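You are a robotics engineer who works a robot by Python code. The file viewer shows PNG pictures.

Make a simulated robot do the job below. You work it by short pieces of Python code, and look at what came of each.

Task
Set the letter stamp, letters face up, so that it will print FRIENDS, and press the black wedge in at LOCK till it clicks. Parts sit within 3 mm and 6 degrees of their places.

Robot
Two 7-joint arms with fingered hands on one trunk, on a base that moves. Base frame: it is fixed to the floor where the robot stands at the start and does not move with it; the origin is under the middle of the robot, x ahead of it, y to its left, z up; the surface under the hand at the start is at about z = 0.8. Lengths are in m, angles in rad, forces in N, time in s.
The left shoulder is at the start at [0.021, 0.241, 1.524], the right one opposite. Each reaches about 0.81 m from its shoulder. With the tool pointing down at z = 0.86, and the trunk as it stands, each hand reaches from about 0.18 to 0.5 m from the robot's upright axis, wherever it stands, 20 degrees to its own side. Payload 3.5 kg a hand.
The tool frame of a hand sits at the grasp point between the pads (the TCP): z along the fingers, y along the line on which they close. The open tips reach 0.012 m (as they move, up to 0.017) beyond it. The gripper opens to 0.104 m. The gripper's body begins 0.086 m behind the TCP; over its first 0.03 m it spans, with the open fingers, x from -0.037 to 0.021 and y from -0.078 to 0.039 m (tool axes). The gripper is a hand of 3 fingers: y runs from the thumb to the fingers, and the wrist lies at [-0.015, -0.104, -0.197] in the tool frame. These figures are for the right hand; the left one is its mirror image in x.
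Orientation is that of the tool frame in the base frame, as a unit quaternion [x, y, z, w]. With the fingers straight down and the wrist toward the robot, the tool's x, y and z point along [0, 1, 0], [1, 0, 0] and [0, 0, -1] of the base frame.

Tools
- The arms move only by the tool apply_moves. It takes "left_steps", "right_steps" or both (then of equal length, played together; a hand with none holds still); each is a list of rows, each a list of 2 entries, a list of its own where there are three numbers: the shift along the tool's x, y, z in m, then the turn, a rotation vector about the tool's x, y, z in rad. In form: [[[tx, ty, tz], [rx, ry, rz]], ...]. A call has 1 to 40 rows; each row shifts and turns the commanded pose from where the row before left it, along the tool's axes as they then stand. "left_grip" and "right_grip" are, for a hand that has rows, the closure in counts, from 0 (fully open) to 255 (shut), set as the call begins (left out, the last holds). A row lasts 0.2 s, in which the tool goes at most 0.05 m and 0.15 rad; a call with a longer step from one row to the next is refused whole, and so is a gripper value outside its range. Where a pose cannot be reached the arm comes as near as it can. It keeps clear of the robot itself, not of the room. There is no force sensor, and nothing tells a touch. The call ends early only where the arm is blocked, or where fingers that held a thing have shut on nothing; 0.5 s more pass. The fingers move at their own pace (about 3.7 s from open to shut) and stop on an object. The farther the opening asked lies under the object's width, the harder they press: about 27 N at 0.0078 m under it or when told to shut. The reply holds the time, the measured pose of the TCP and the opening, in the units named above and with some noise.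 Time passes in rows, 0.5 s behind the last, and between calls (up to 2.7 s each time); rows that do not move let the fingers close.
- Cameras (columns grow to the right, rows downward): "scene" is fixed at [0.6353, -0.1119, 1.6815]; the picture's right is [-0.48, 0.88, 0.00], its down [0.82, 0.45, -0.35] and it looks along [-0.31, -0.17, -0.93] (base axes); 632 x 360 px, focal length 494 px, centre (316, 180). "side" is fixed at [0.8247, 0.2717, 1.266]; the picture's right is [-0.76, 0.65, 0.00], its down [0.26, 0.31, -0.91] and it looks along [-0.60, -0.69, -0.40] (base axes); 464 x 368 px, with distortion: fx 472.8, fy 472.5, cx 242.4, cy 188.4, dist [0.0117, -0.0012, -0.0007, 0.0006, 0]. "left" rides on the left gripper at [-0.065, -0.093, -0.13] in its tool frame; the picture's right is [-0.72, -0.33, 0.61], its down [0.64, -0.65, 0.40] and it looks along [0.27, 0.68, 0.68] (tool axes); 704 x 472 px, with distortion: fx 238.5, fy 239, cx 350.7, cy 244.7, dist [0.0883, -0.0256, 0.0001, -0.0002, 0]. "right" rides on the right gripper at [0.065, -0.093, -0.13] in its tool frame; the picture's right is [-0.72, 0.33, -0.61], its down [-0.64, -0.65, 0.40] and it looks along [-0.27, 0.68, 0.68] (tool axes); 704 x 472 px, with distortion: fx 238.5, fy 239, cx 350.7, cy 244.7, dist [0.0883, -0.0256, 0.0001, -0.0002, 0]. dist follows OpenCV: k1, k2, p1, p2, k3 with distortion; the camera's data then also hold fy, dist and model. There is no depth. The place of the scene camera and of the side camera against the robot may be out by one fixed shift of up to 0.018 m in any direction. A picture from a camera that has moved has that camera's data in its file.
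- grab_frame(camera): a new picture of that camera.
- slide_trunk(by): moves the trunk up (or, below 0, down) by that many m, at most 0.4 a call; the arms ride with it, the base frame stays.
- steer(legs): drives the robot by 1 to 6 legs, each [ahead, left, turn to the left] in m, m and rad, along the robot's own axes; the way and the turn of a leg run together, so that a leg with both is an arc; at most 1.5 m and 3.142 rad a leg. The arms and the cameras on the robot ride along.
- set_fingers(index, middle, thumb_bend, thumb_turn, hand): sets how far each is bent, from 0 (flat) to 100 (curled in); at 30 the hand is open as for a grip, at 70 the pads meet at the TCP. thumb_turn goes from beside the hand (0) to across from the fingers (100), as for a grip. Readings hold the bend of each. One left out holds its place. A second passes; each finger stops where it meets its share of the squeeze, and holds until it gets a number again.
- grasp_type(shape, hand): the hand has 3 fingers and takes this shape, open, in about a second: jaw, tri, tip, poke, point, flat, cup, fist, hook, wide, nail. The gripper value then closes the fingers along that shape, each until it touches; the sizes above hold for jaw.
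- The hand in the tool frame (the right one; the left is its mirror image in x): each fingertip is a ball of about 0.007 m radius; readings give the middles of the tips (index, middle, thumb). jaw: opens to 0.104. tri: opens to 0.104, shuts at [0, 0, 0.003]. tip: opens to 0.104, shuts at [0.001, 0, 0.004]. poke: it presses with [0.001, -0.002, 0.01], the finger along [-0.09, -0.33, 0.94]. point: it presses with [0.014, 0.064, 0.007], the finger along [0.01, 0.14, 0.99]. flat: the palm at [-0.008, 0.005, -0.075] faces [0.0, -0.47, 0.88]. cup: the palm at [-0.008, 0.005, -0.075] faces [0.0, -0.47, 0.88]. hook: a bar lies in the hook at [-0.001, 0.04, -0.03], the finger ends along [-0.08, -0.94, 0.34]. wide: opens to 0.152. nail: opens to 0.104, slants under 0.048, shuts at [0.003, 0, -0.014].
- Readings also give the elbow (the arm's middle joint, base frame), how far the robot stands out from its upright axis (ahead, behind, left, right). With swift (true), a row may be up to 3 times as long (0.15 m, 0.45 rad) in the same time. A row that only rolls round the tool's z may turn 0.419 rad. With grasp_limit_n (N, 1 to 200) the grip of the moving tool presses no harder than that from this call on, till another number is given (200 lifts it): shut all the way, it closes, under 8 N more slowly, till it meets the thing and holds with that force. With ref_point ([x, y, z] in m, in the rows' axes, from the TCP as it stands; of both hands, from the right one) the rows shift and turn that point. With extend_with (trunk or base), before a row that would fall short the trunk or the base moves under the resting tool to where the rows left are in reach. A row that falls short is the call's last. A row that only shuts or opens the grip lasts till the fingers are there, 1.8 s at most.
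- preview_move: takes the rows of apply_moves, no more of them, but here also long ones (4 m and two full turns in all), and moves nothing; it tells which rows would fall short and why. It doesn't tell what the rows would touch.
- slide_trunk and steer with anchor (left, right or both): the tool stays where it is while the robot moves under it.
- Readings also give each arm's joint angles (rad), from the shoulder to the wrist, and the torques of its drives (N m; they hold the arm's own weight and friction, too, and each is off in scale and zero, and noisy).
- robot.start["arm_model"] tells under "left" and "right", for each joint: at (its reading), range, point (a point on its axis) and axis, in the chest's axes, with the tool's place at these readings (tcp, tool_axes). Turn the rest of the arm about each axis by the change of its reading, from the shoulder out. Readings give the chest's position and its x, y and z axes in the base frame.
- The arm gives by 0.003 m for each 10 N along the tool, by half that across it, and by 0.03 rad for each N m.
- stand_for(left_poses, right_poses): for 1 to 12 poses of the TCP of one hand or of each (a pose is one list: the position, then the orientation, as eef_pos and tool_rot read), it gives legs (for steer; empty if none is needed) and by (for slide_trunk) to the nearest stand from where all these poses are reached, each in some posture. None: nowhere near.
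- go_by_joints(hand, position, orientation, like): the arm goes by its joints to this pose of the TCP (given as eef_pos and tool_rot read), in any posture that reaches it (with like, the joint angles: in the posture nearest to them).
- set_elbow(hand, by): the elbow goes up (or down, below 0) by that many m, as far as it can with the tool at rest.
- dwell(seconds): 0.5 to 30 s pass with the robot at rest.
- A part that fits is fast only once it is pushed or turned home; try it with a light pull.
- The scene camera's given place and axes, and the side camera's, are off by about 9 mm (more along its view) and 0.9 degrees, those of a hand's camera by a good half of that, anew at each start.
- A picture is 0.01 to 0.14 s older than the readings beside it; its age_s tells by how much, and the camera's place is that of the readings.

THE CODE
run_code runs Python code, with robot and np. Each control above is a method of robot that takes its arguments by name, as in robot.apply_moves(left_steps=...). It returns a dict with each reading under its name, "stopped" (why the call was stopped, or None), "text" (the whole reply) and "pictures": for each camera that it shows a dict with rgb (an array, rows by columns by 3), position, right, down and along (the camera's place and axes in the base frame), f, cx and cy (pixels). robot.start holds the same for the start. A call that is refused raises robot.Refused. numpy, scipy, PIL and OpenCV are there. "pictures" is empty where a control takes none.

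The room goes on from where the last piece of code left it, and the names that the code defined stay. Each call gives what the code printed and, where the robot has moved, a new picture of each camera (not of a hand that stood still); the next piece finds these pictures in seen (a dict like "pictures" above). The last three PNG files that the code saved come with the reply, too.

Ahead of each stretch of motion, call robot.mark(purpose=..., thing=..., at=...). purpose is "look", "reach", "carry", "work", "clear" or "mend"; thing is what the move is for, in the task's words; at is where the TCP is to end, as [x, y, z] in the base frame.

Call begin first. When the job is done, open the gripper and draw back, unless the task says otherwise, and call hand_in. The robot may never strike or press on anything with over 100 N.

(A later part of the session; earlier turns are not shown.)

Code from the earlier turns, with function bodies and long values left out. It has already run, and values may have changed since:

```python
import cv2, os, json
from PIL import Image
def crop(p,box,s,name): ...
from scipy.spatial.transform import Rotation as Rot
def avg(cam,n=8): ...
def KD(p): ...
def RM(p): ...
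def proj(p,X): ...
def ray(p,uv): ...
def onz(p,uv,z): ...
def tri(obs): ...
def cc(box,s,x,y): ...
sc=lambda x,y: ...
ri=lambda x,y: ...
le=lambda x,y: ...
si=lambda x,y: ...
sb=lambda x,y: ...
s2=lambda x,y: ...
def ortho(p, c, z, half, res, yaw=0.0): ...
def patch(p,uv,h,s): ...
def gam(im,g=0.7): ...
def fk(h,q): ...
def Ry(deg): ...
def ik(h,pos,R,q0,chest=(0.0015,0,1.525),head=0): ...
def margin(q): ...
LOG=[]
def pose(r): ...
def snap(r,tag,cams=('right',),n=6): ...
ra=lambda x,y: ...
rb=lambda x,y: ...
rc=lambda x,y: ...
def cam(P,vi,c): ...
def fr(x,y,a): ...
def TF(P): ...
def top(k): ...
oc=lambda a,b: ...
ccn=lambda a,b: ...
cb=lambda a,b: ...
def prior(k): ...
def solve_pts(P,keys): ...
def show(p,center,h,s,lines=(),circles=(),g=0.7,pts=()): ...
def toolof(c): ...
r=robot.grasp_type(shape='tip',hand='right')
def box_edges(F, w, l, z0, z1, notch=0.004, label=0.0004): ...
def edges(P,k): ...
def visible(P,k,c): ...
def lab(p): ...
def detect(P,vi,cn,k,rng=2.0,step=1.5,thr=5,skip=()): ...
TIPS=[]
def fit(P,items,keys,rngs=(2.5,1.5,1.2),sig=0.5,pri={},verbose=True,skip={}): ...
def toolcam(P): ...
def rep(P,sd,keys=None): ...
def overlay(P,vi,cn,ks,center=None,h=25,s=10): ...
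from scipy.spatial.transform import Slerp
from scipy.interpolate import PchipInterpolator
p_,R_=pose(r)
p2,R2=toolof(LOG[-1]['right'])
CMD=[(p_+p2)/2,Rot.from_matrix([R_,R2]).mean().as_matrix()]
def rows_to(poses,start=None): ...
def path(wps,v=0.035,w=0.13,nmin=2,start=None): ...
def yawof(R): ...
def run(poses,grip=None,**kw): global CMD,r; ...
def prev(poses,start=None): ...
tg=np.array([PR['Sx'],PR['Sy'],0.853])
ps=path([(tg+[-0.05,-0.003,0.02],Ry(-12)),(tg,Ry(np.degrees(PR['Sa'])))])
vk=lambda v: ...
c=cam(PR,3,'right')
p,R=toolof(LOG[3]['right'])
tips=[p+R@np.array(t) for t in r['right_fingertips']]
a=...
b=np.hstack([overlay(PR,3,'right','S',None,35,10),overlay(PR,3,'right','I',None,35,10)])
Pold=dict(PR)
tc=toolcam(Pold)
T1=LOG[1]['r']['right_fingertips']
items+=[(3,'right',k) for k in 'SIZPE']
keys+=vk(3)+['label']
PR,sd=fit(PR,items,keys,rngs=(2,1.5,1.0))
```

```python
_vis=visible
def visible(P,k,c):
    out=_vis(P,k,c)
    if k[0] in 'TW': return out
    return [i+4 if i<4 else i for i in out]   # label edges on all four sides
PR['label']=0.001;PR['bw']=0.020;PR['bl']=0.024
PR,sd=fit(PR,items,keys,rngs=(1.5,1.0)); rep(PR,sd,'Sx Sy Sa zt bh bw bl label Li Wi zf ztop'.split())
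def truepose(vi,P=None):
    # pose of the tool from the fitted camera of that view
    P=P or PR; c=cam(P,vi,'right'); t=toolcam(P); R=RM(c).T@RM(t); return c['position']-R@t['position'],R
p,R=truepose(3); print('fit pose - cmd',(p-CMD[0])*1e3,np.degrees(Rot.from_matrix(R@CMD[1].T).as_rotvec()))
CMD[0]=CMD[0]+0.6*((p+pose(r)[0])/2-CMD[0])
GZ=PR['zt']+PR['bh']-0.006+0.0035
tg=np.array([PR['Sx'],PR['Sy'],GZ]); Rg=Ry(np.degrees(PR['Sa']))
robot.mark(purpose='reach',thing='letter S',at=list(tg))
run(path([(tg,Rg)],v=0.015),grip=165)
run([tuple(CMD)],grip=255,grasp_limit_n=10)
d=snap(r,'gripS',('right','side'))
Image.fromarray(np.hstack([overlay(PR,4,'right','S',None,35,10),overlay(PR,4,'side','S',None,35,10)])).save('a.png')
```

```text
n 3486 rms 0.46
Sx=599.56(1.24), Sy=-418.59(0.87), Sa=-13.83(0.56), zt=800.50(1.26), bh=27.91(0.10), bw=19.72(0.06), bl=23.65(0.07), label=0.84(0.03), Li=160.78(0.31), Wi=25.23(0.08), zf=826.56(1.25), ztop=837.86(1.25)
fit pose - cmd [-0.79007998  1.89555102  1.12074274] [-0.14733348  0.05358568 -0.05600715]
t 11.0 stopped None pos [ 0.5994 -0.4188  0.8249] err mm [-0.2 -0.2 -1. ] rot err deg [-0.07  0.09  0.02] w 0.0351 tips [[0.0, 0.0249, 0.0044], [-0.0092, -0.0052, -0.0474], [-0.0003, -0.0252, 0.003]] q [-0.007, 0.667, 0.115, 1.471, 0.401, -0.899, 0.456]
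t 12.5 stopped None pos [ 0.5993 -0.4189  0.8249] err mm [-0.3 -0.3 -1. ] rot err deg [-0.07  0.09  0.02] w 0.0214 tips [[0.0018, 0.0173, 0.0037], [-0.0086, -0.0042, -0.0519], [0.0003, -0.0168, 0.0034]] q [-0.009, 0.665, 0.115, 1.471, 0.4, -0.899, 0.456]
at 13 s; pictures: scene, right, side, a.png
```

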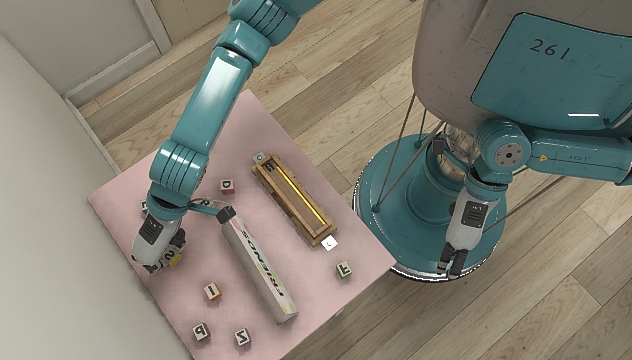

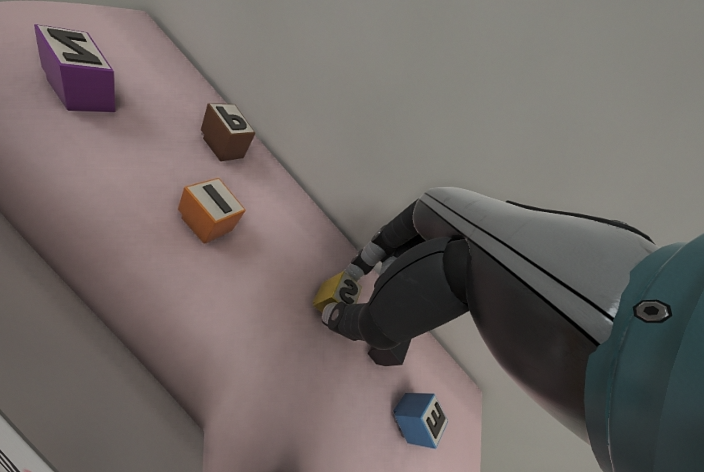

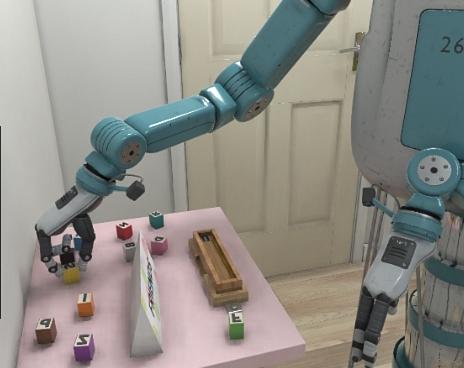

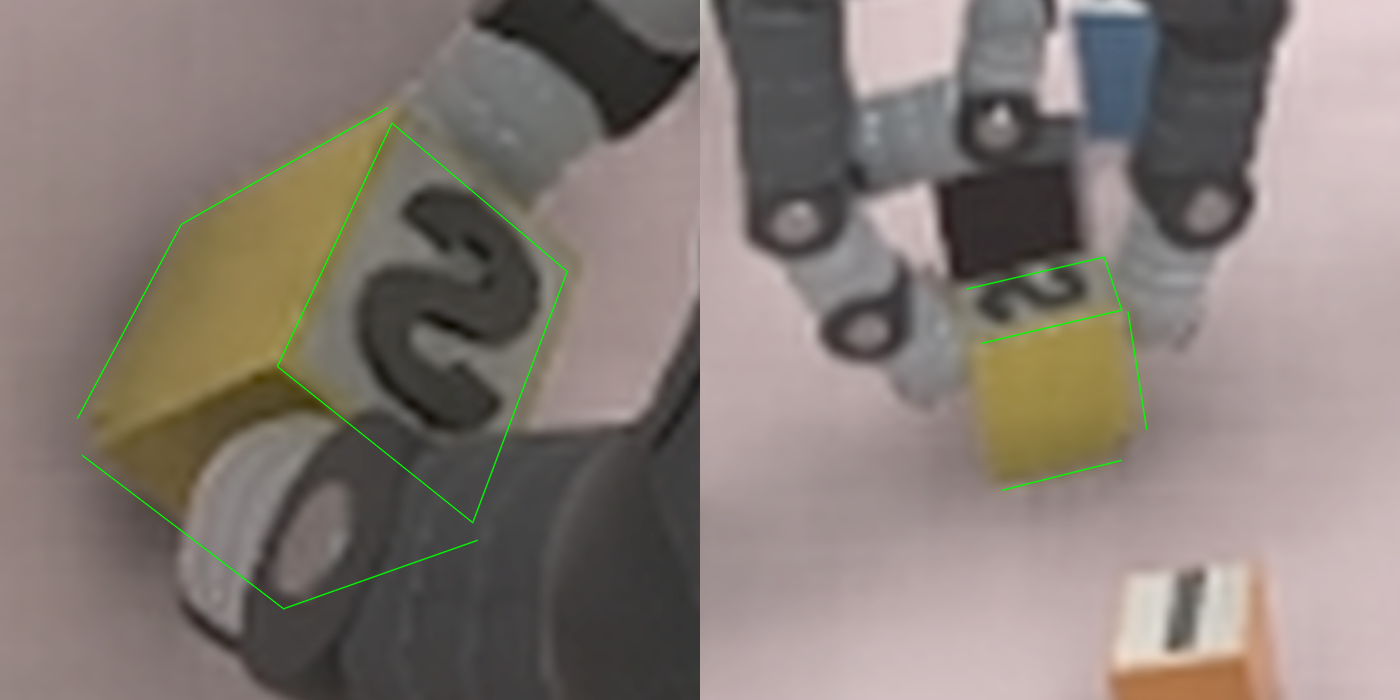

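```python
F=TF(PR); TA=np.degrees(PR['ta'])
tg=F(-0.067,0,0.869)
ps=path([((0.597,-0.417,0.855),Ry(-14)),((0.558,-0.372,0.922),Ry(-17)),((0.52,-0.325,0.935),Ry(-19)),((0.468,-0.268,0.922),Ry(-22)),(tg,Ry(TA))]); prev(ps)
robot.mark(purpose='carry',thing='letter S',at=list(F(-0.0704,0,0.851)))
run(ps); d=snap(r,'overS',('right','scene','side'))
```

```text
every row is in reach
right fingertips at the last pose, as now bent (base frame): [[0.443, -0.229, 0.864], [0.42, -0.23, 0.92], [0.411, -0.217, 0.865]]
t 15.1 stopped None pos [ 0.4285 -0.2231  0.8682] err mm [ 1.7 -0.5 -0.8] rot err deg [ 0.29 -0.22 -0.17] w 0.0214 tips [[0.0018, 0.0173, 0.0037], [-0.0088, -0.003, -0.058], [0.0003, -0.0168, 0.0034]] q [-0.347, 0.365, -0.208, 2.286, -0.311, -1.456, 1.035]
at 15 s; pictures: scene, right, side
```

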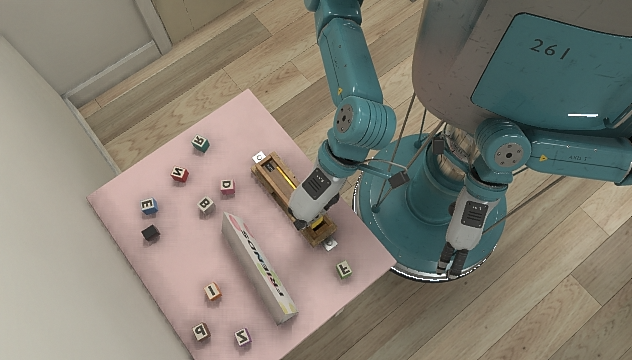

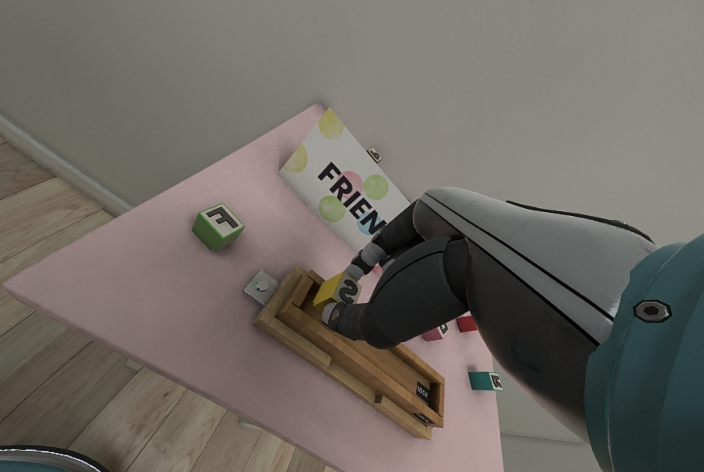

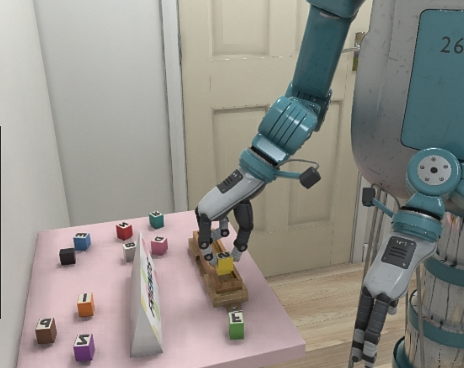

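```python
HM=np.zeros((472,704),np.uint8)
cv2.fillPoly(HM,[np.array([(320,314),(323,305),(331,301),(343,301),(349,304),(365,302),(372,282),(378,270),(366,278),(358,281),(344,270),(352,256),(378,228),(388,208),(414,194),(428,184),(470,184),(704,220),(704,472),(570,472),(500,395),(465,320),(420,340),(392,352),(370,350),(358,342),(335,338),(322,326)])],1)
def setmask(vi,extra=()):
    m=HM.copy(); c=cam(PR,vi,'right')
    for k in extra:
        E,_=edges(PR,k); uv=proj(c,[e[1] for e in E]+[e[2] for e in E]); mm=np.zeros_like(m); cv2.fillConvexPoly(mm,cv2.convexHull(np.round(uv).astype(np.int32)),1); m|=cv2.dilate(mm,np.ones((5,5),np.uint8))
    LOG[vi]['mask_right']=m
def init_held(k,vi,off=(0.0,0.0,-0.003),dyaw=0):
    p,R=truepose(vi); X=p+R@np.array(off); PR.update({k+'x':X[0],k+'y':X[1],k+'z':X[2],k+'a':np.radians(yawof(R)+dyaw),k+'rx':0.,k+'ry':0.})
init_held('Sh',5,(0,0.001,-0.003)); setmask(5,['Sh']); setmask(4)
PR,sd=fit(PR,[(5,'right',k) for k in 'TFR'],vk(5),rngs=(4,2.5))
items+=[(4,'right',k) for k in 'IZPE']+[(5,'right',k) for k in 'TFR']; keys+=vk(4)+vk(5)
PR,sd=fit(PR,items,keys,rngs=(2,1.5,1.0)); rep(PR,sd,[k for k in keys if k[0]!='v' and k[:2] not in('sc','si','le')]); rep(PR,sd,vk(3)+vk(4)+vk(5))
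def held(k,vi,side=True,zs=0.001,rs=0.05):
    global PR
    setmask(vi); ks=[k+a for a in ['x','y','z','a','rx','ry']]
    PR,sd=fit(PR,[(vi,'right',k)]+([(vi,'side',k)] if side else []),ks,rngs=(3,2,1.2,1.0),pri={k+'z':(PR[k+'z'],zs),k+'rx':(0,rs),k+'ry':(0,rs)},verbose=False); rep(PR,sd); intray(k)
def intray(k):
    F=TF(PR); o=F(0,0,0); Bm=np.array([F(1,0,0)-o,F(0,1,0)-o,[0,0,1]]); top=np.array([PR[k+a] for a in 'xyz']); bot=top-Rb(k)[:,2]*PR['wh' if k[0]=='W' else 'bh']
    print(k,'top uvz',(Bm@(top-o)*1e3).round(1),'bottom',(Bm@(bot-o)*1e3).round(1),'dyaw',np.degrees(PR[k+'a']-PR['ta']).round(1))
def Rb(k): return Rot.from_euler('z',PR[k+'a']-np.pi/2).as_matrix()@Rot.from_rotvec([PR[k+'rx'],PR[k+'ry'],0]).as_matrix()
init_held('Sh',5,(0,0.001,-0.003)); held('Sh',5,False); held('Sh',5)
Image.fromarray(np.hstack([overlay(PR,5,'right',['Sh','T'],None,70,7),overlay(PR,5,'side',['Sh','T'],None,49,10)[:,200:800]])).save('a.png')
```

```text
n 398 rms 0.63
n 4472 rms 0.45
right0=1.40(0.29), right1=0.30(0.34), right2=-3.57(1.49), right3=-7.98(1.23), right4=-7.03(0.98), right5=3.14(1.22), Fx=474.16(0.99), Fy=-139.24(0.81), Fa=55.28(0.35), Rx=389.88(0.96), Ry=-495.23(0.68), Ra=90.02(0.99), Ix=616.41(0.88), Iy=-320.34(0.71), Ia=-118.65(0.24), Ex=541.42(0.91), Ey=-507.86(0.68), Ea=-44.89(0.37), Nx=462.26(0.94), Ny=-494.02(0.67), Na=-76.94(1.02), Dx=439.94(0.93), Dy=-401.37(0.65), Da=-56.59(0.67), Sx=598.49(0.88), Sy=-418.23(0.67), Sa=-13.82(0.55), Zx=655.82(0.92), Zy=-235.27(0.79), Za=-124.81(0.17), Px=682.46(0.90), Py=-300.95(0.75), Pa=-121.92(0.35), Bx=489.19(0.92), By=-415.29(0.65), Ba=-12.86(0.83), Wx=581.96(1.09), Wy=-475.44(0.87), Wa=-26.56(1.77), zt=801.15(0.95), bh=27.96(0.07), bw=19.67(0.05), bl=23.65(0.06), notch=4.48(0.10), ww=16.84(0.50), wl=24.58(0.82), wh=25.91(0.77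), tx=399.49(0.95), ty=-283.92(0.71), ta=-22.90(0.09), Lo=176.14(0.25), Wo=40.92(0.08), ztop=838.49(0.94), Lc=191.35(0.29), Wc=56.15(0.13), zc=820.26(0.97), Li=160.73(0.24), Wi=25.23(0.07), zf=827.25(0.94), label=0.84(0.02)
v3right0=0.03(0.25), v3right1=0.44(0.26), v3right2=0.75(0.25), v3right3=0.77(0.84), v3right4=0.07(0.85), v3right5=-1.03(0.70), v4right0=-0.37(0.25), v4right1=-0.38(0.26), v4right2=-0.40(0.26), v4right3=-0.49(0.82), v4right4=-0.28(0.82), v4right5=1.09(0.68), v5right0=0.22(0.30), v5right1=-0.34(0.34), v5right2=-0.12(0.26), v5right3=0.37(0.95), v5right4=0.25(0.88), v5right5=-0.25(0.70)
Shx=427.00(0.33), Shy=-224.43(0.44), Shz=869.62(0.65), Sha=-22.25(0.63), Shrx=1.21(0.61), Shry=-0.43(0.32)
Sh top uvz [-65.5   2.2 869.6] bottom [-65.3   2.8 841.7] dyaw 0.6
Shx=426.67(0.19), Shy=-223.92(0.25), Shz=870.49(0.36), Sha=-22.58(0.60), Shrx=1.02(0.56), Shry=-0.49(0.32)
Sh top uvz [-65.8   1.7 870.5] bottom [-65.6   2.2 842.5] dyaw 0.3
at 15 s; pictures: a.png
```

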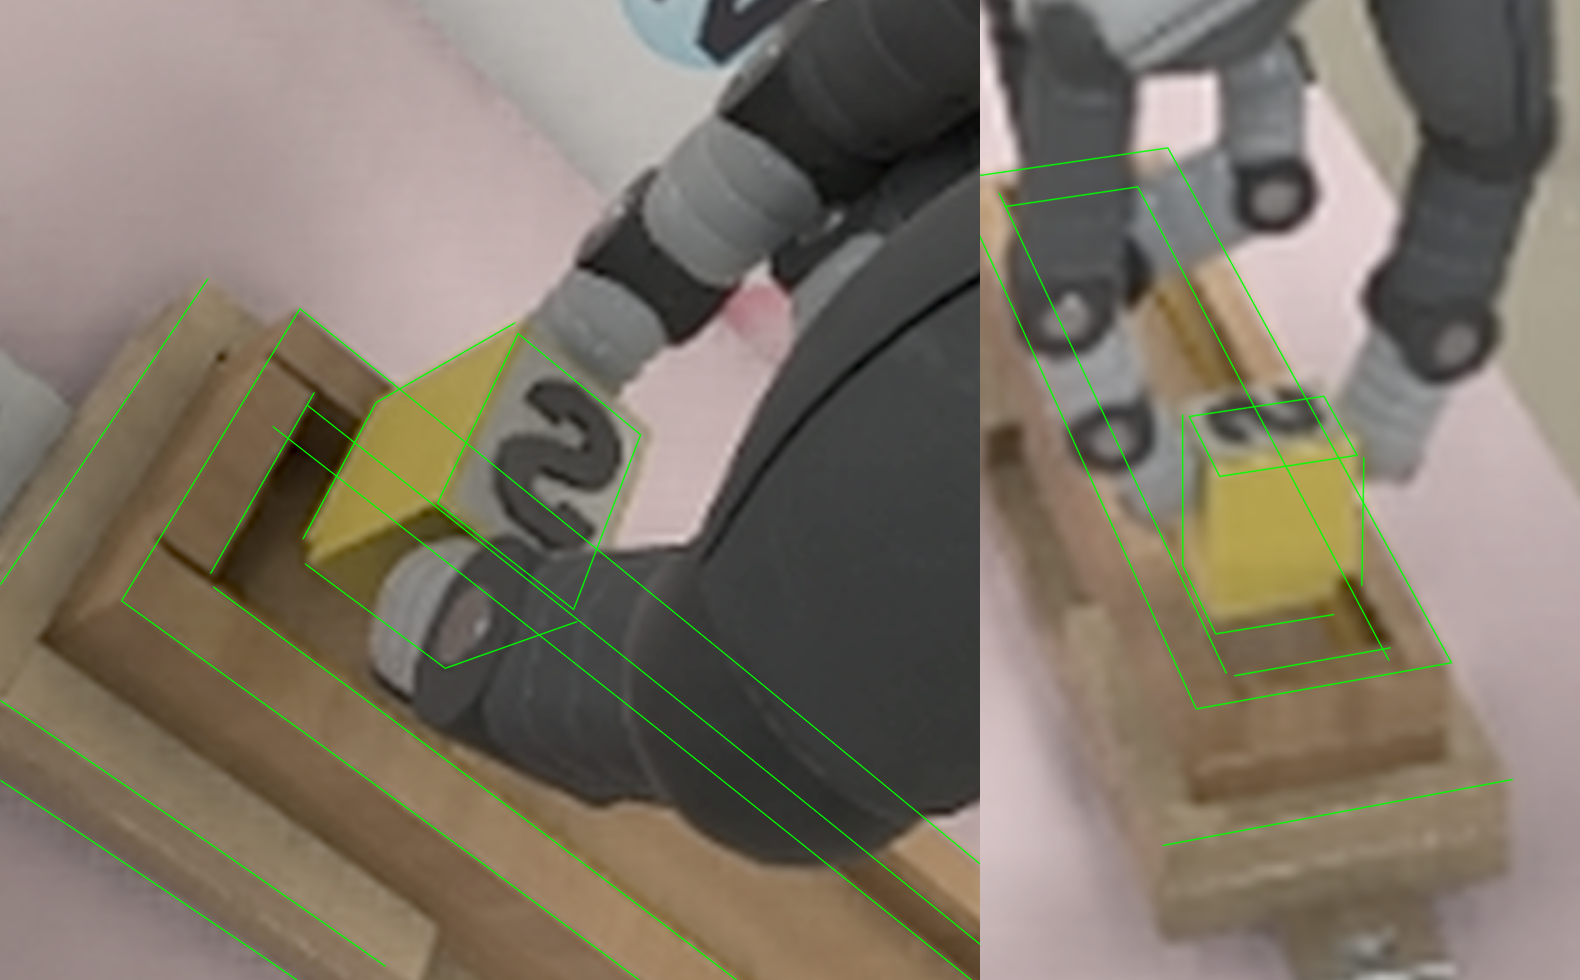

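```python
def grip_off(k,vg,dy=0.0):
    # block pose in the tool frame, from the view at the grasp (block on the table)
    global PR
    init_held(k,vg); PR[k+'z']=PR['zt']+PR['wh' if k[0]=='W' else 'bh']; PR[k+'a']=PR[k[0]+'a']; PR[k+'x']=PR[k[0]+'x']; PR[k+'y']=PR[k[0]+'y']
    held(k,vg,False,zs=0.0001); return in_tool(k,vg)
def in_tool(k,vi):
    p,R=truepose(vi); off=R.T@(np.array([PR[k+a] for a in 'xyz'])-p); print('in tool',(off*1e3).round(2)); return off,R.T@Rb(k)
def set_from_tool(k,vi,H):
    p,R=truepose(vi); X=p+R@H[0]; B=R@H[1]; a=np.arctan2(B[1,1],B[0,1]); rv=Rot.from_matrix(Rot.from_euler('z',a-np.pi/2).as_matrix().T@B).as_rotvec()
    PR.update({k+'x':X[0],k+'y':X[1],k+'z':X[2],k+'a':a,k+'rx':rv[0],k+'ry':rv[1]})
H=grip_off('Sh',4); set_from_tool('Sh',5,H); intray('Sh'); held('Sh',5,True,zs=0.0003); H=in_tool('Sh',5)
Image.fromarray(np.hstack([overlay(PR,5,'right',['Sh'],None,35,10),overlay(PR,5,'side',['Sh'],None,25,14)])).save('a.png')
for v in (3,4,5): print((truepose(v)[0]-LOG[v]['r']['cmd'][0])*1e3)
```

```text
Shx=599.40(0.16), Shy=-418.55(0.11), Shz=829.13(0.10), Sha=-12.76(0.68), Shrx=1.32(0.59), Shry=0.89(0.32)
Sh top uvz [ 46.3 236.5 829.1] bottom [ 45.7 237.1 801.2] dyaw 10.1
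in tool [-0.43 -0.19 -3.89]
Sh top uvz [-65.2   1.4 871.3] bottom [-65.9   2.1 843.4] dyaw 1.1
Shx=425.96(0.17), Shy=-224.10(0.18), Shz=871.62(0.23), Sha=-22.21(0.66), Shrx=1.91(0.60), Shry=1.28(0.33)
Sh top uvz [-65.4   1.1 871.6] bottom [-66.    2.  843.7] dyaw 0.7
in tool [-0.25 -0.5  -4.21]
[-0.92595668  1.44158992  0.63540883]
[ 0.11955112  0.4093884  -0.67151566]
[-0.31244061 -1.46377372 -1.58867244]
at 15 s; pictures: a.png
```

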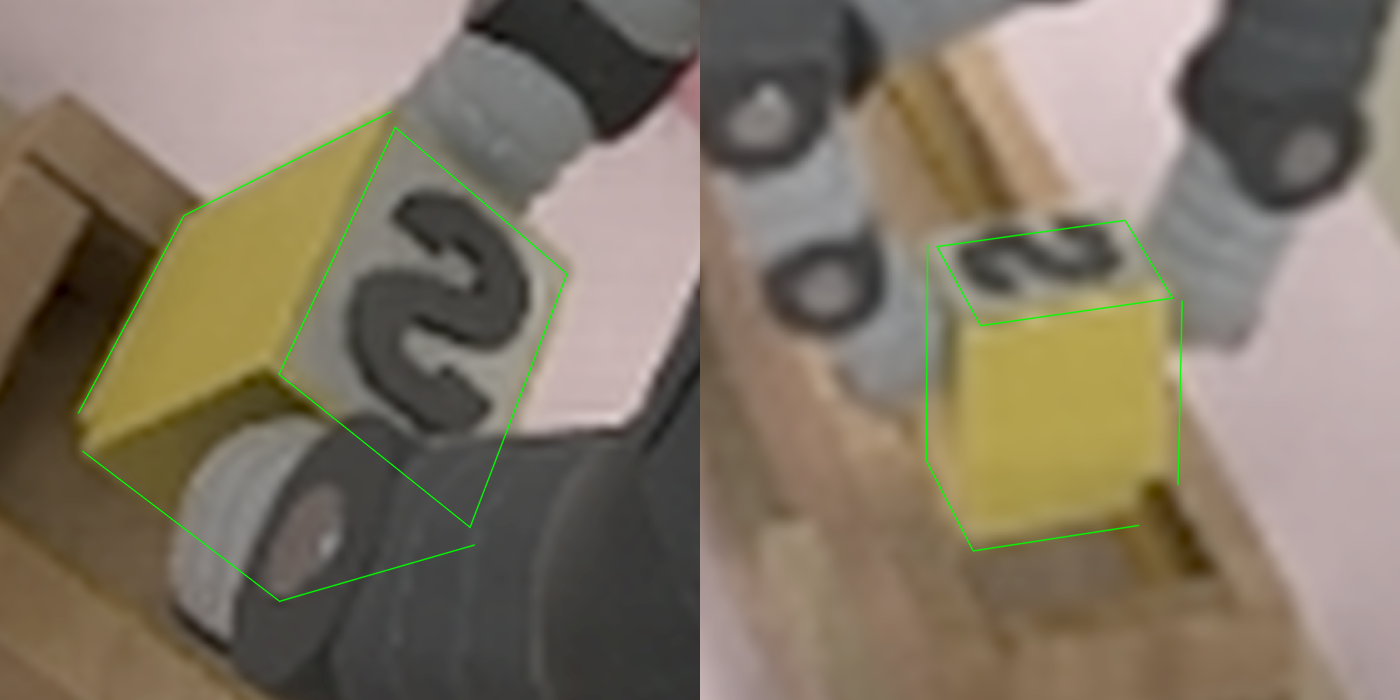

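```python
g=lambda v,c,b:cv2.cvtColor(LOG[v][c]['rgb'],cv2.COLOR_RGB2GRAY)[b[1]:b[3],b[0]:b[2]].astype(np.float32)
for v in range(1,6):
    wm=np.eye(2,3,dtype=np.float32); _,wm=cv2.findTransformECC(g(0,'side',(20,305,300,366)),g(v,'side',(20,305,300,366)),wm,cv2.MOTION_TRANSLATION); print(v,wm[:,2])
F=TF(PR)
Image.fromarray(np.hstack([overlay(PR,0,'side','TF',F(-0.09,0,0.82),40,10),overlay(PR,0,'side','DRNE',None,40,10)])).save('a.png')
rep(PR,{k:0 for k in PR},['side%d'%i for i in range(6)])
```

```text
1 [ 0.00693183 -0.00148765]
2 [-0.01835152  0.00732824]
3 [-0.02799053  0.06289983]
4 [-0.03553824  0.07087948]
5 [-0.0774378   0.39185482]
side0=7.96(0.00), side1=2.97(0.00), side2=6.20(0.00), side3=-4.79(0.00), side4=1.98(0.00), side5=3.28(0.00)
at 15 s; pictures: a.png
```

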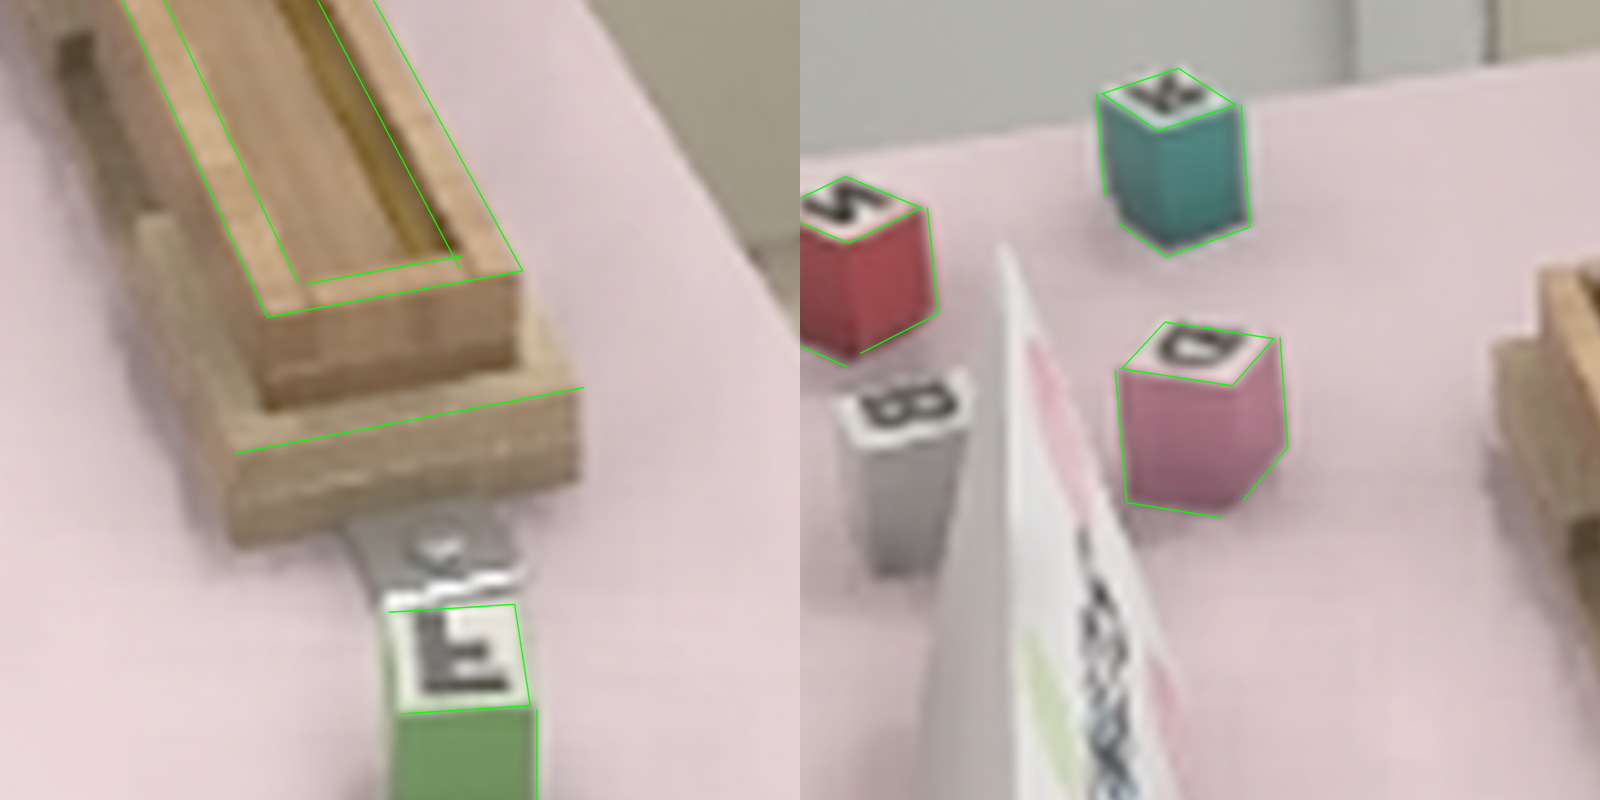

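```python
old=LOG[5]; print(old['side']['age_s'],old['right']['age_s'],old['right']['position'])
n_s=avg('side',6); n_r=avg('right',6); print(n_s['age_s'],n_r['age_s'],n_r['position'])
def shift(a,b,bx):
    G=lambda p:cv2.cvtColor(p['rgb'],cv2.COLOR_RGB2GRAY)[bx[1]:bx[3],bx[0]:bx[2]].astype(np.float32)
    wm=np.eye(2,3,dtype=np.float32); return cv2.findTransformECC(G(a),G(b),wm,cv2.MOTION_TRANSLATION)[1][:,2]
print(shift(old['side'],n_s,(195,170,270,240)),shift(old['right'],n_r,(190,190,310,340)))
print(open('now.json').read()[:1500])
```

```text
0.099 0.052 [ 0.3657 -0.1278  0.9973]
0.099 0.052 [ 0.3657 -0.1278  0.9973]
[-0.00177335  0.00150356] [ 0.00240961 -0.00065881]
{"scene": "pics/164_scene", "right": "pics/164_right", "left": "pics/164_left", "side": "pics/164_side"}
at 15 s; pictures: none, as the robot has not moved
```

```python
def tool_for(H,u,v,ztop,tilt=1.0):
    # tool pose that puts the held block upright with its top centre at (u,v,ztop)
    Bt=Rot.from_euler('z',PR['ta']-np.pi/2).as_matrix(); R=Bt@H[1].T
    return TF(PR)(u,v,ztop)-R@H[0],R
def soft(H,f=0.6,nom=None):
    nom=nom if nom is not None else Ry(90).T
    dv=Rot.from_matrix(H[1]@nom.T).as_rotvec(); print('in-hand rot',np.degrees(dv).round(1)); return H[0],Rot.from_rotvec(dv*f).as_matrix()@nom
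hold=lambda ps,n=1: ps+[ps[-1]]*n
Hs=soft(H); tg=tool_for(Hs,-0.0675,0,PR['ztop']+PR['bh']+0.001); print(tg[0],CMD[0])
run(hold(path([tg]))); d=snap(r,'rimS',('right','side')); vi=len(LOG)-1
def newview(vi,ks,extra=()):
    global PR
    setmask(vi,extra); PR,sd=fit(PR,[(vi,'right',k) for k in ks],vk(vi),rngs=(3,2,1.2),verbose=False); rep(PR,sd); print('fit-cmd',((truepose(vi)[0]-LOG[vi]['r']['cmd'][0])*1e3).round(1))
def prior(k):
    if k[:-1] in('scene','side'): return 0.012
    if k[:-1] in('left','right'): return 0.004 if int(k[-1])<3 else 0.007
    if k[0]=='v' and k[1].isdigit(): return 0.0008 if int(k[-1])<3 else 0.002
set_from_tool('Sh',vi,H); newview(vi,'TFR',['Sh']); set_from_tool('Sh',vi,H); intray('Sh')
Image.fromarray(np.hstack([overlay(PR,vi,'right',['Sh','T'],None,50,7),overlay(PR,vi,'side',['Sh'],None,25,14)])).save('a.png')
```

```text
in-hand rot [-1.9  1.  -0.9]
[ 0.42620969 -0.22170989  0.86321502] [ 0.42684208 -0.22258411  0.869     ]
t 16.1 stopped None pos [ 0.4258 -0.2231  0.862 ] err mm [-0.4 -1.4 -1.2] rot err deg [ 0.13 -0.02 -0.08] w 0.0214 tips [[0.0018, 0.0173, 0.0037], [-0.0088, -0.003, -0.058], [0.0003, -0.0168, 0.0034]] q [-0.332, 0.354, -0.209, 2.267, -0.302, -1.475, 1.026]
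v6right0=1.06(0.20), v6right1=0.07(0.24), v6right2=0.05(0.13), v6right3=-0.96(1.10), v6right4=3.29(0.94), v6right5=-1.16(0.49)
fit-cmd [-0.9 -1.6 -1. ]
Sh top uvz [-6.570e+01 -2.000e-01  8.665e+02] bottom [-6.600e+01  1.000e-01  8.385e+02] dyaw 0.2
at 16 s; pictures: scene, right, side, a.png
```

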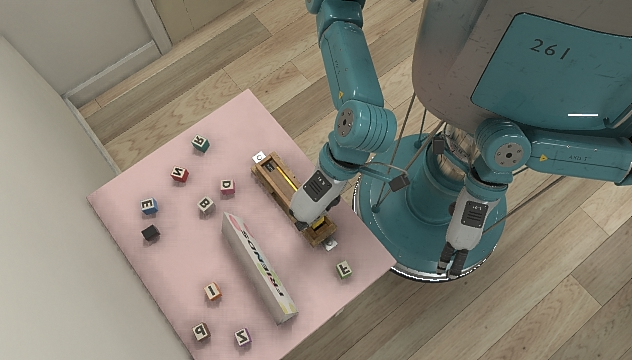

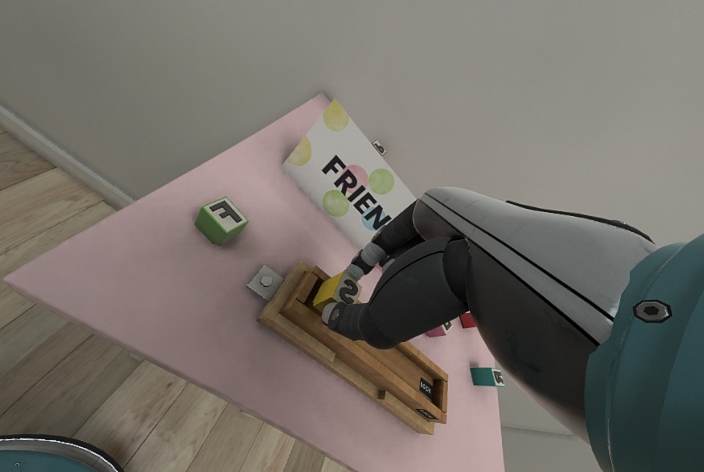

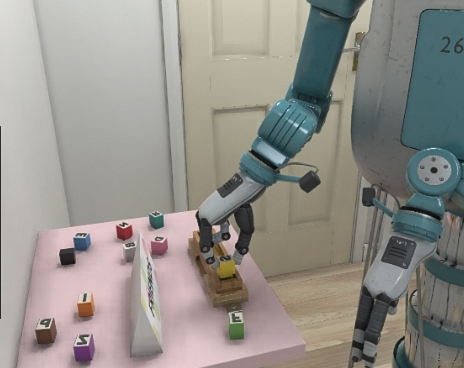

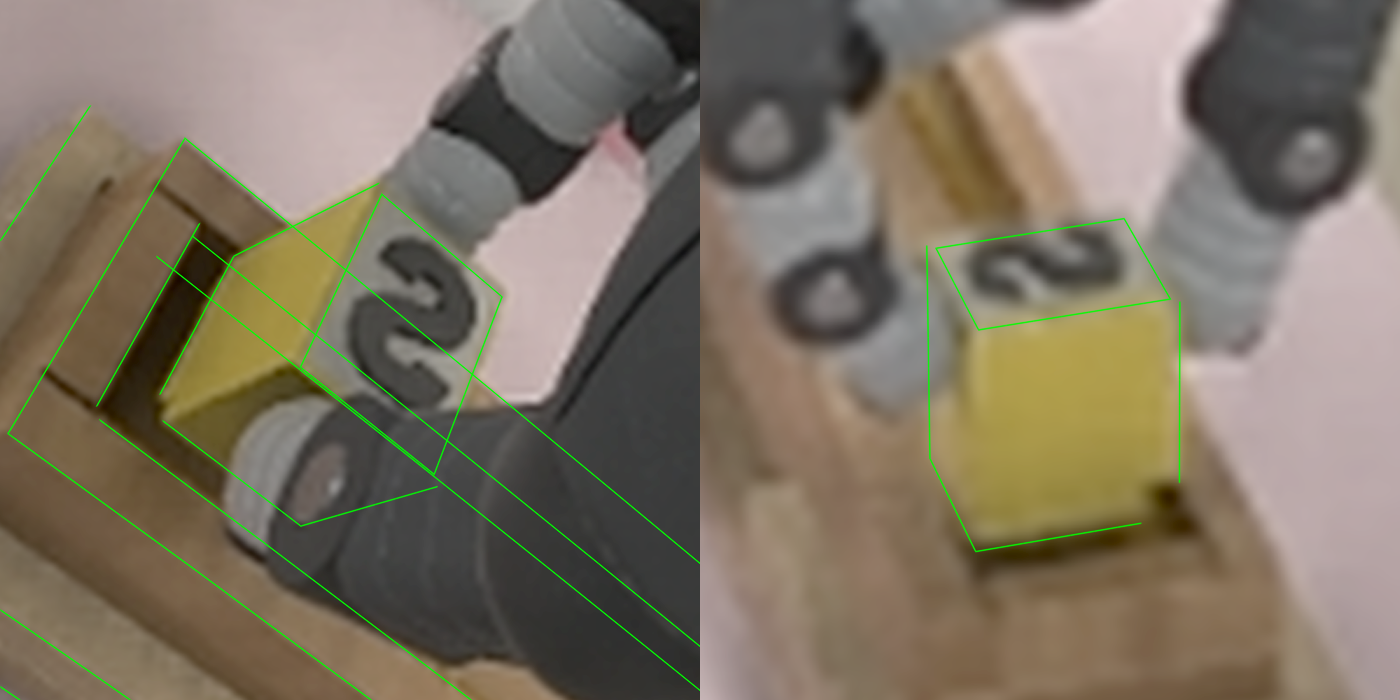

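```python
def rel(du=0,dv=0,dz=0,base=None):
    F=TF(PR); b=base or CMD; return (b[0]+F(du*1e-3,dv*1e-3,dz*1e-3)-F(0,0,0),b[1])
run(hold([rel(-0.5,0,-4),rel(-1.5,0,-8.5),rel(-3.2,0,-10.5),rel(-4.7,0,-10.8),rel(-4.7,0,-11.2)])); d=snap(r,'inS',('right','side')); vi=len(LOG)-1
set_from_tool('Sh',vi,H); newview(vi,'TFR',['Sh']); set_from_tool('Sh',vi,H); intray('Sh'); held('Sh',vi,False,zs=0.0003); in_tool('Sh',vi)
print(LOG[vi-1]['r']['right_joint torques'],r['right_joint torques'])
Image.fromarray(np.hstack([overlay(PR,vi,'right',['Sh','T'],None,50,7),overlay(PR,vi,'side',['Sh'],None,25,14)])).save('a.png')
```

```text
t 17.4 stopped None pos [ 0.4275 -0.2186  0.8522] err mm [-0.5 -1.2  0.2] rot err deg [ 0.22  0.04 -0.24] w 0.0214 tips [[0.0018, 0.0173, 0.0037], [-0.0088, -0.003, -0.058], [0.0003, -0.0168, 0.0034]] q [-0.323, 0.342, -0.223, 2.224, -0.319, -1.443, 1.038]
v7right0=1.20(0.21), v7right1=-0.57(0.24), v7right2=-0.06(0.13), v7right3=-0.22(1.17), v7right4=1.67(0.97), v7right5=0.03(0.48)
fit-cmd [-0.8 -1.9 -0.8]
Sh top uvz [-70.1   0.  855.5] bottom [-7.040e+01  3.000e-01  8.275e+02] dyaw 0.2
Shx=427.38(0.18), Shy=-219.80(0.22), Shz=855.43(0.27), Sha=-21.31(0.64), Shrx=4.11(0.62), Shry=-3.39(0.39)
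Sh top uvz [-6.990e+01  8.000e-01  8.554e+02] bottom [-68.3   2.8 827.6] dyaw 1.6
in tool [-0.42  0.23 -4.19]
[1.61, 1.12, 1.49, 4.69, -0.45, 0.24, 0.09] [1.35, 1.15, 1.46, 4.76, -0.36, 0.32, 0.04]
at 17 s; pictures: scene, right, side, a.png
```

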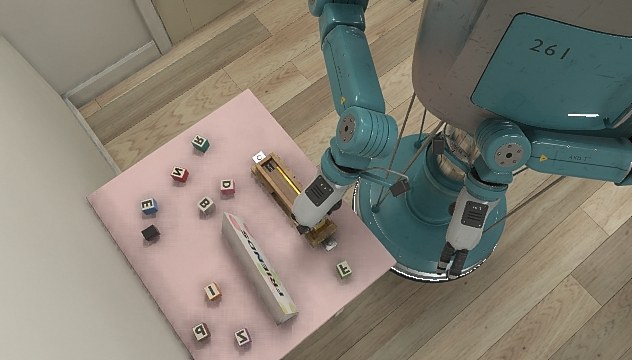

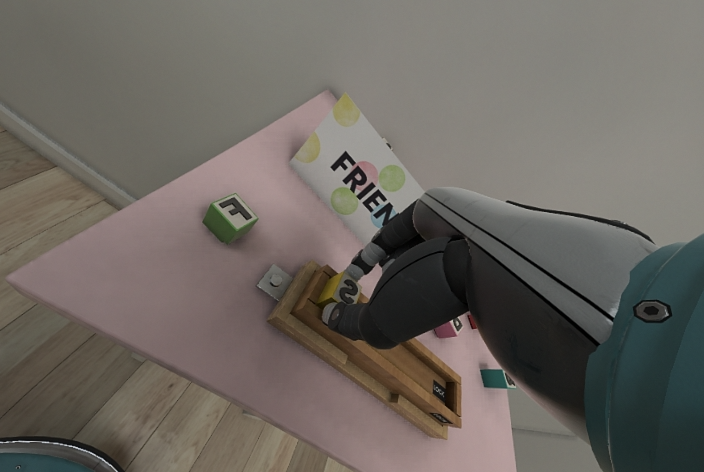

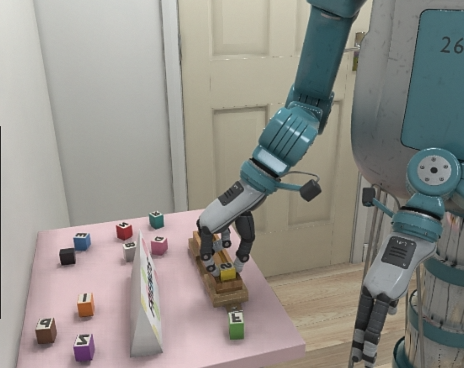

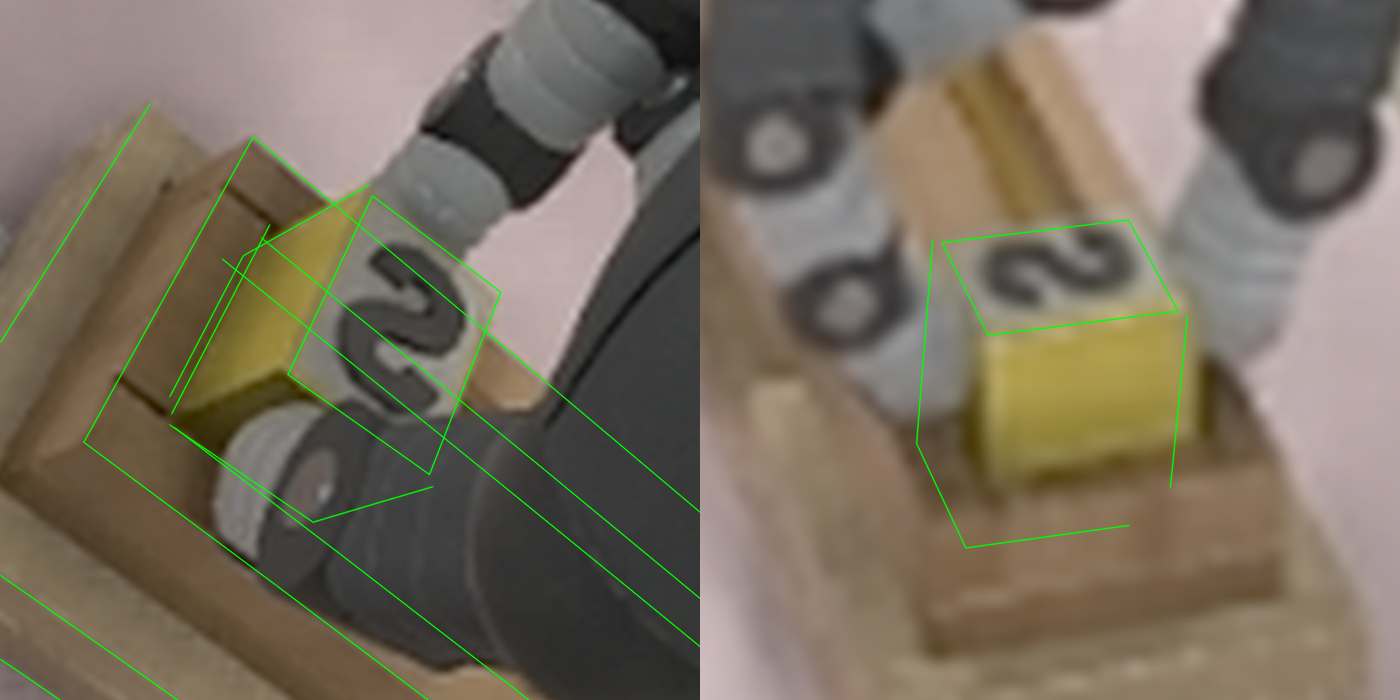

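```python
def cmp_hand(v1,v2,name='a.png'):
    print('glyph shift px',shift(LOG[v1]['right'],LOG[v2]['right'],(340,279,358,301)))
    Image.fromarray(np.hstack([gam(patch(LOG[v]['right'],(325,293),40,9),0.6) for v in (v1,v2)])).save(name)
cmp_hand(6,7)
F=TF(PR)
Image.fromarray(np.vstack([gam(ortho(cam(PR,v,c),F(0,0,0),PR['ztop'],(0.1,0.028),0.000125,PR['ta'])) for v,c in [(2,'right'),(6,'right'),(0,'right')]])).save('b.png')
```

```text
glyph shift px [0.00369042 0.01789196]
Traceback (most recent call last):
  File "code27", line 5, in <module>
    cmp_hand(6,7)
    ~~~~~~~~^^^^^
  File "code27", line 4, in cmp_hand
    Image.fromarray(np.hstack([gam(patch(LOG[v]['right'],(325,293),40,9),0.6) for v in (v1,v2)])).save(name)
                                   ~~~~~^^^^^^^^^^^^^^^^^^^^^^^^^^^^^^^^
  File "code6", line 4, in patch
    M=np.array([[s,0,-(uv[0]-h)*s],[0,s,-(uv[1]-h)*s]]); return cv2.warpAffine(p['rgb'],M,(int(2*h*s),int(2*h*s)),flags=cv2.INTER_LANCZOS4)
                                                                ~~~~~~~~~~~~~~^^^^^^^^^^^^^^^^^^^^^^^^^^^^^^^^^^^^^^^^^^^^^^^^^^^^^^^^^^^^^
cv2.error: OpenCV(4.12.0) /io/opencv/modules/imgproc/src/imgwarp.cpp:2729: error: (-215:Assertion failed) (M0.type() == CV_32F || M0.type() == CV_64F) && M0.rows == 2 && M0.cols == 3 in function 'warpAffine'
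at 17 s; pictures: none, as the robot has not moved
```

```python
def cmp_hand(v1,v2,name='a.png'):
    print('glyph shift px',shift(LOG[v1]['right'],LOG[v2]['right'],(340,279,358,301)))
    Image.fromarray(np.hstack([gam(patch(LOG[v]['right'],(325.,293.),40,9),0.6) for v in (v1,v2)])).save(name)
cmp_hand(6,7)
F=TF(PR)
def ruler(im,res=0.000125):
    im=im.copy(); h,w=im.shape[:2]
    for mm in range(-100,101,2):
        x=int(round(w/2+mm*1e-3/res)); cv2.line(im,(x,h//2-(8 if mm%10==0 else 3)),(x,h//2+(8 if mm%10==0 else 3)),(0,255,0),1)
        if mm%10==0: cv2.putText(im,str(mm),(x-12,14),0,0.45,(0,0,255),1)
    return im
Image.fromarray(np.vstack([ruler(gam(ortho(cam(PR,v,c),F(0,0,0),PR['ztop'],(0.1,0.024),0.000125,PR['ta']))) for v,c in [(2,'right'),(6,'right'),(0,'right')]])).save('b.png')
```

```text
glyph shift px [0.00369042 0.01789196]
at 17 s; pictures: a.png, b.png
```

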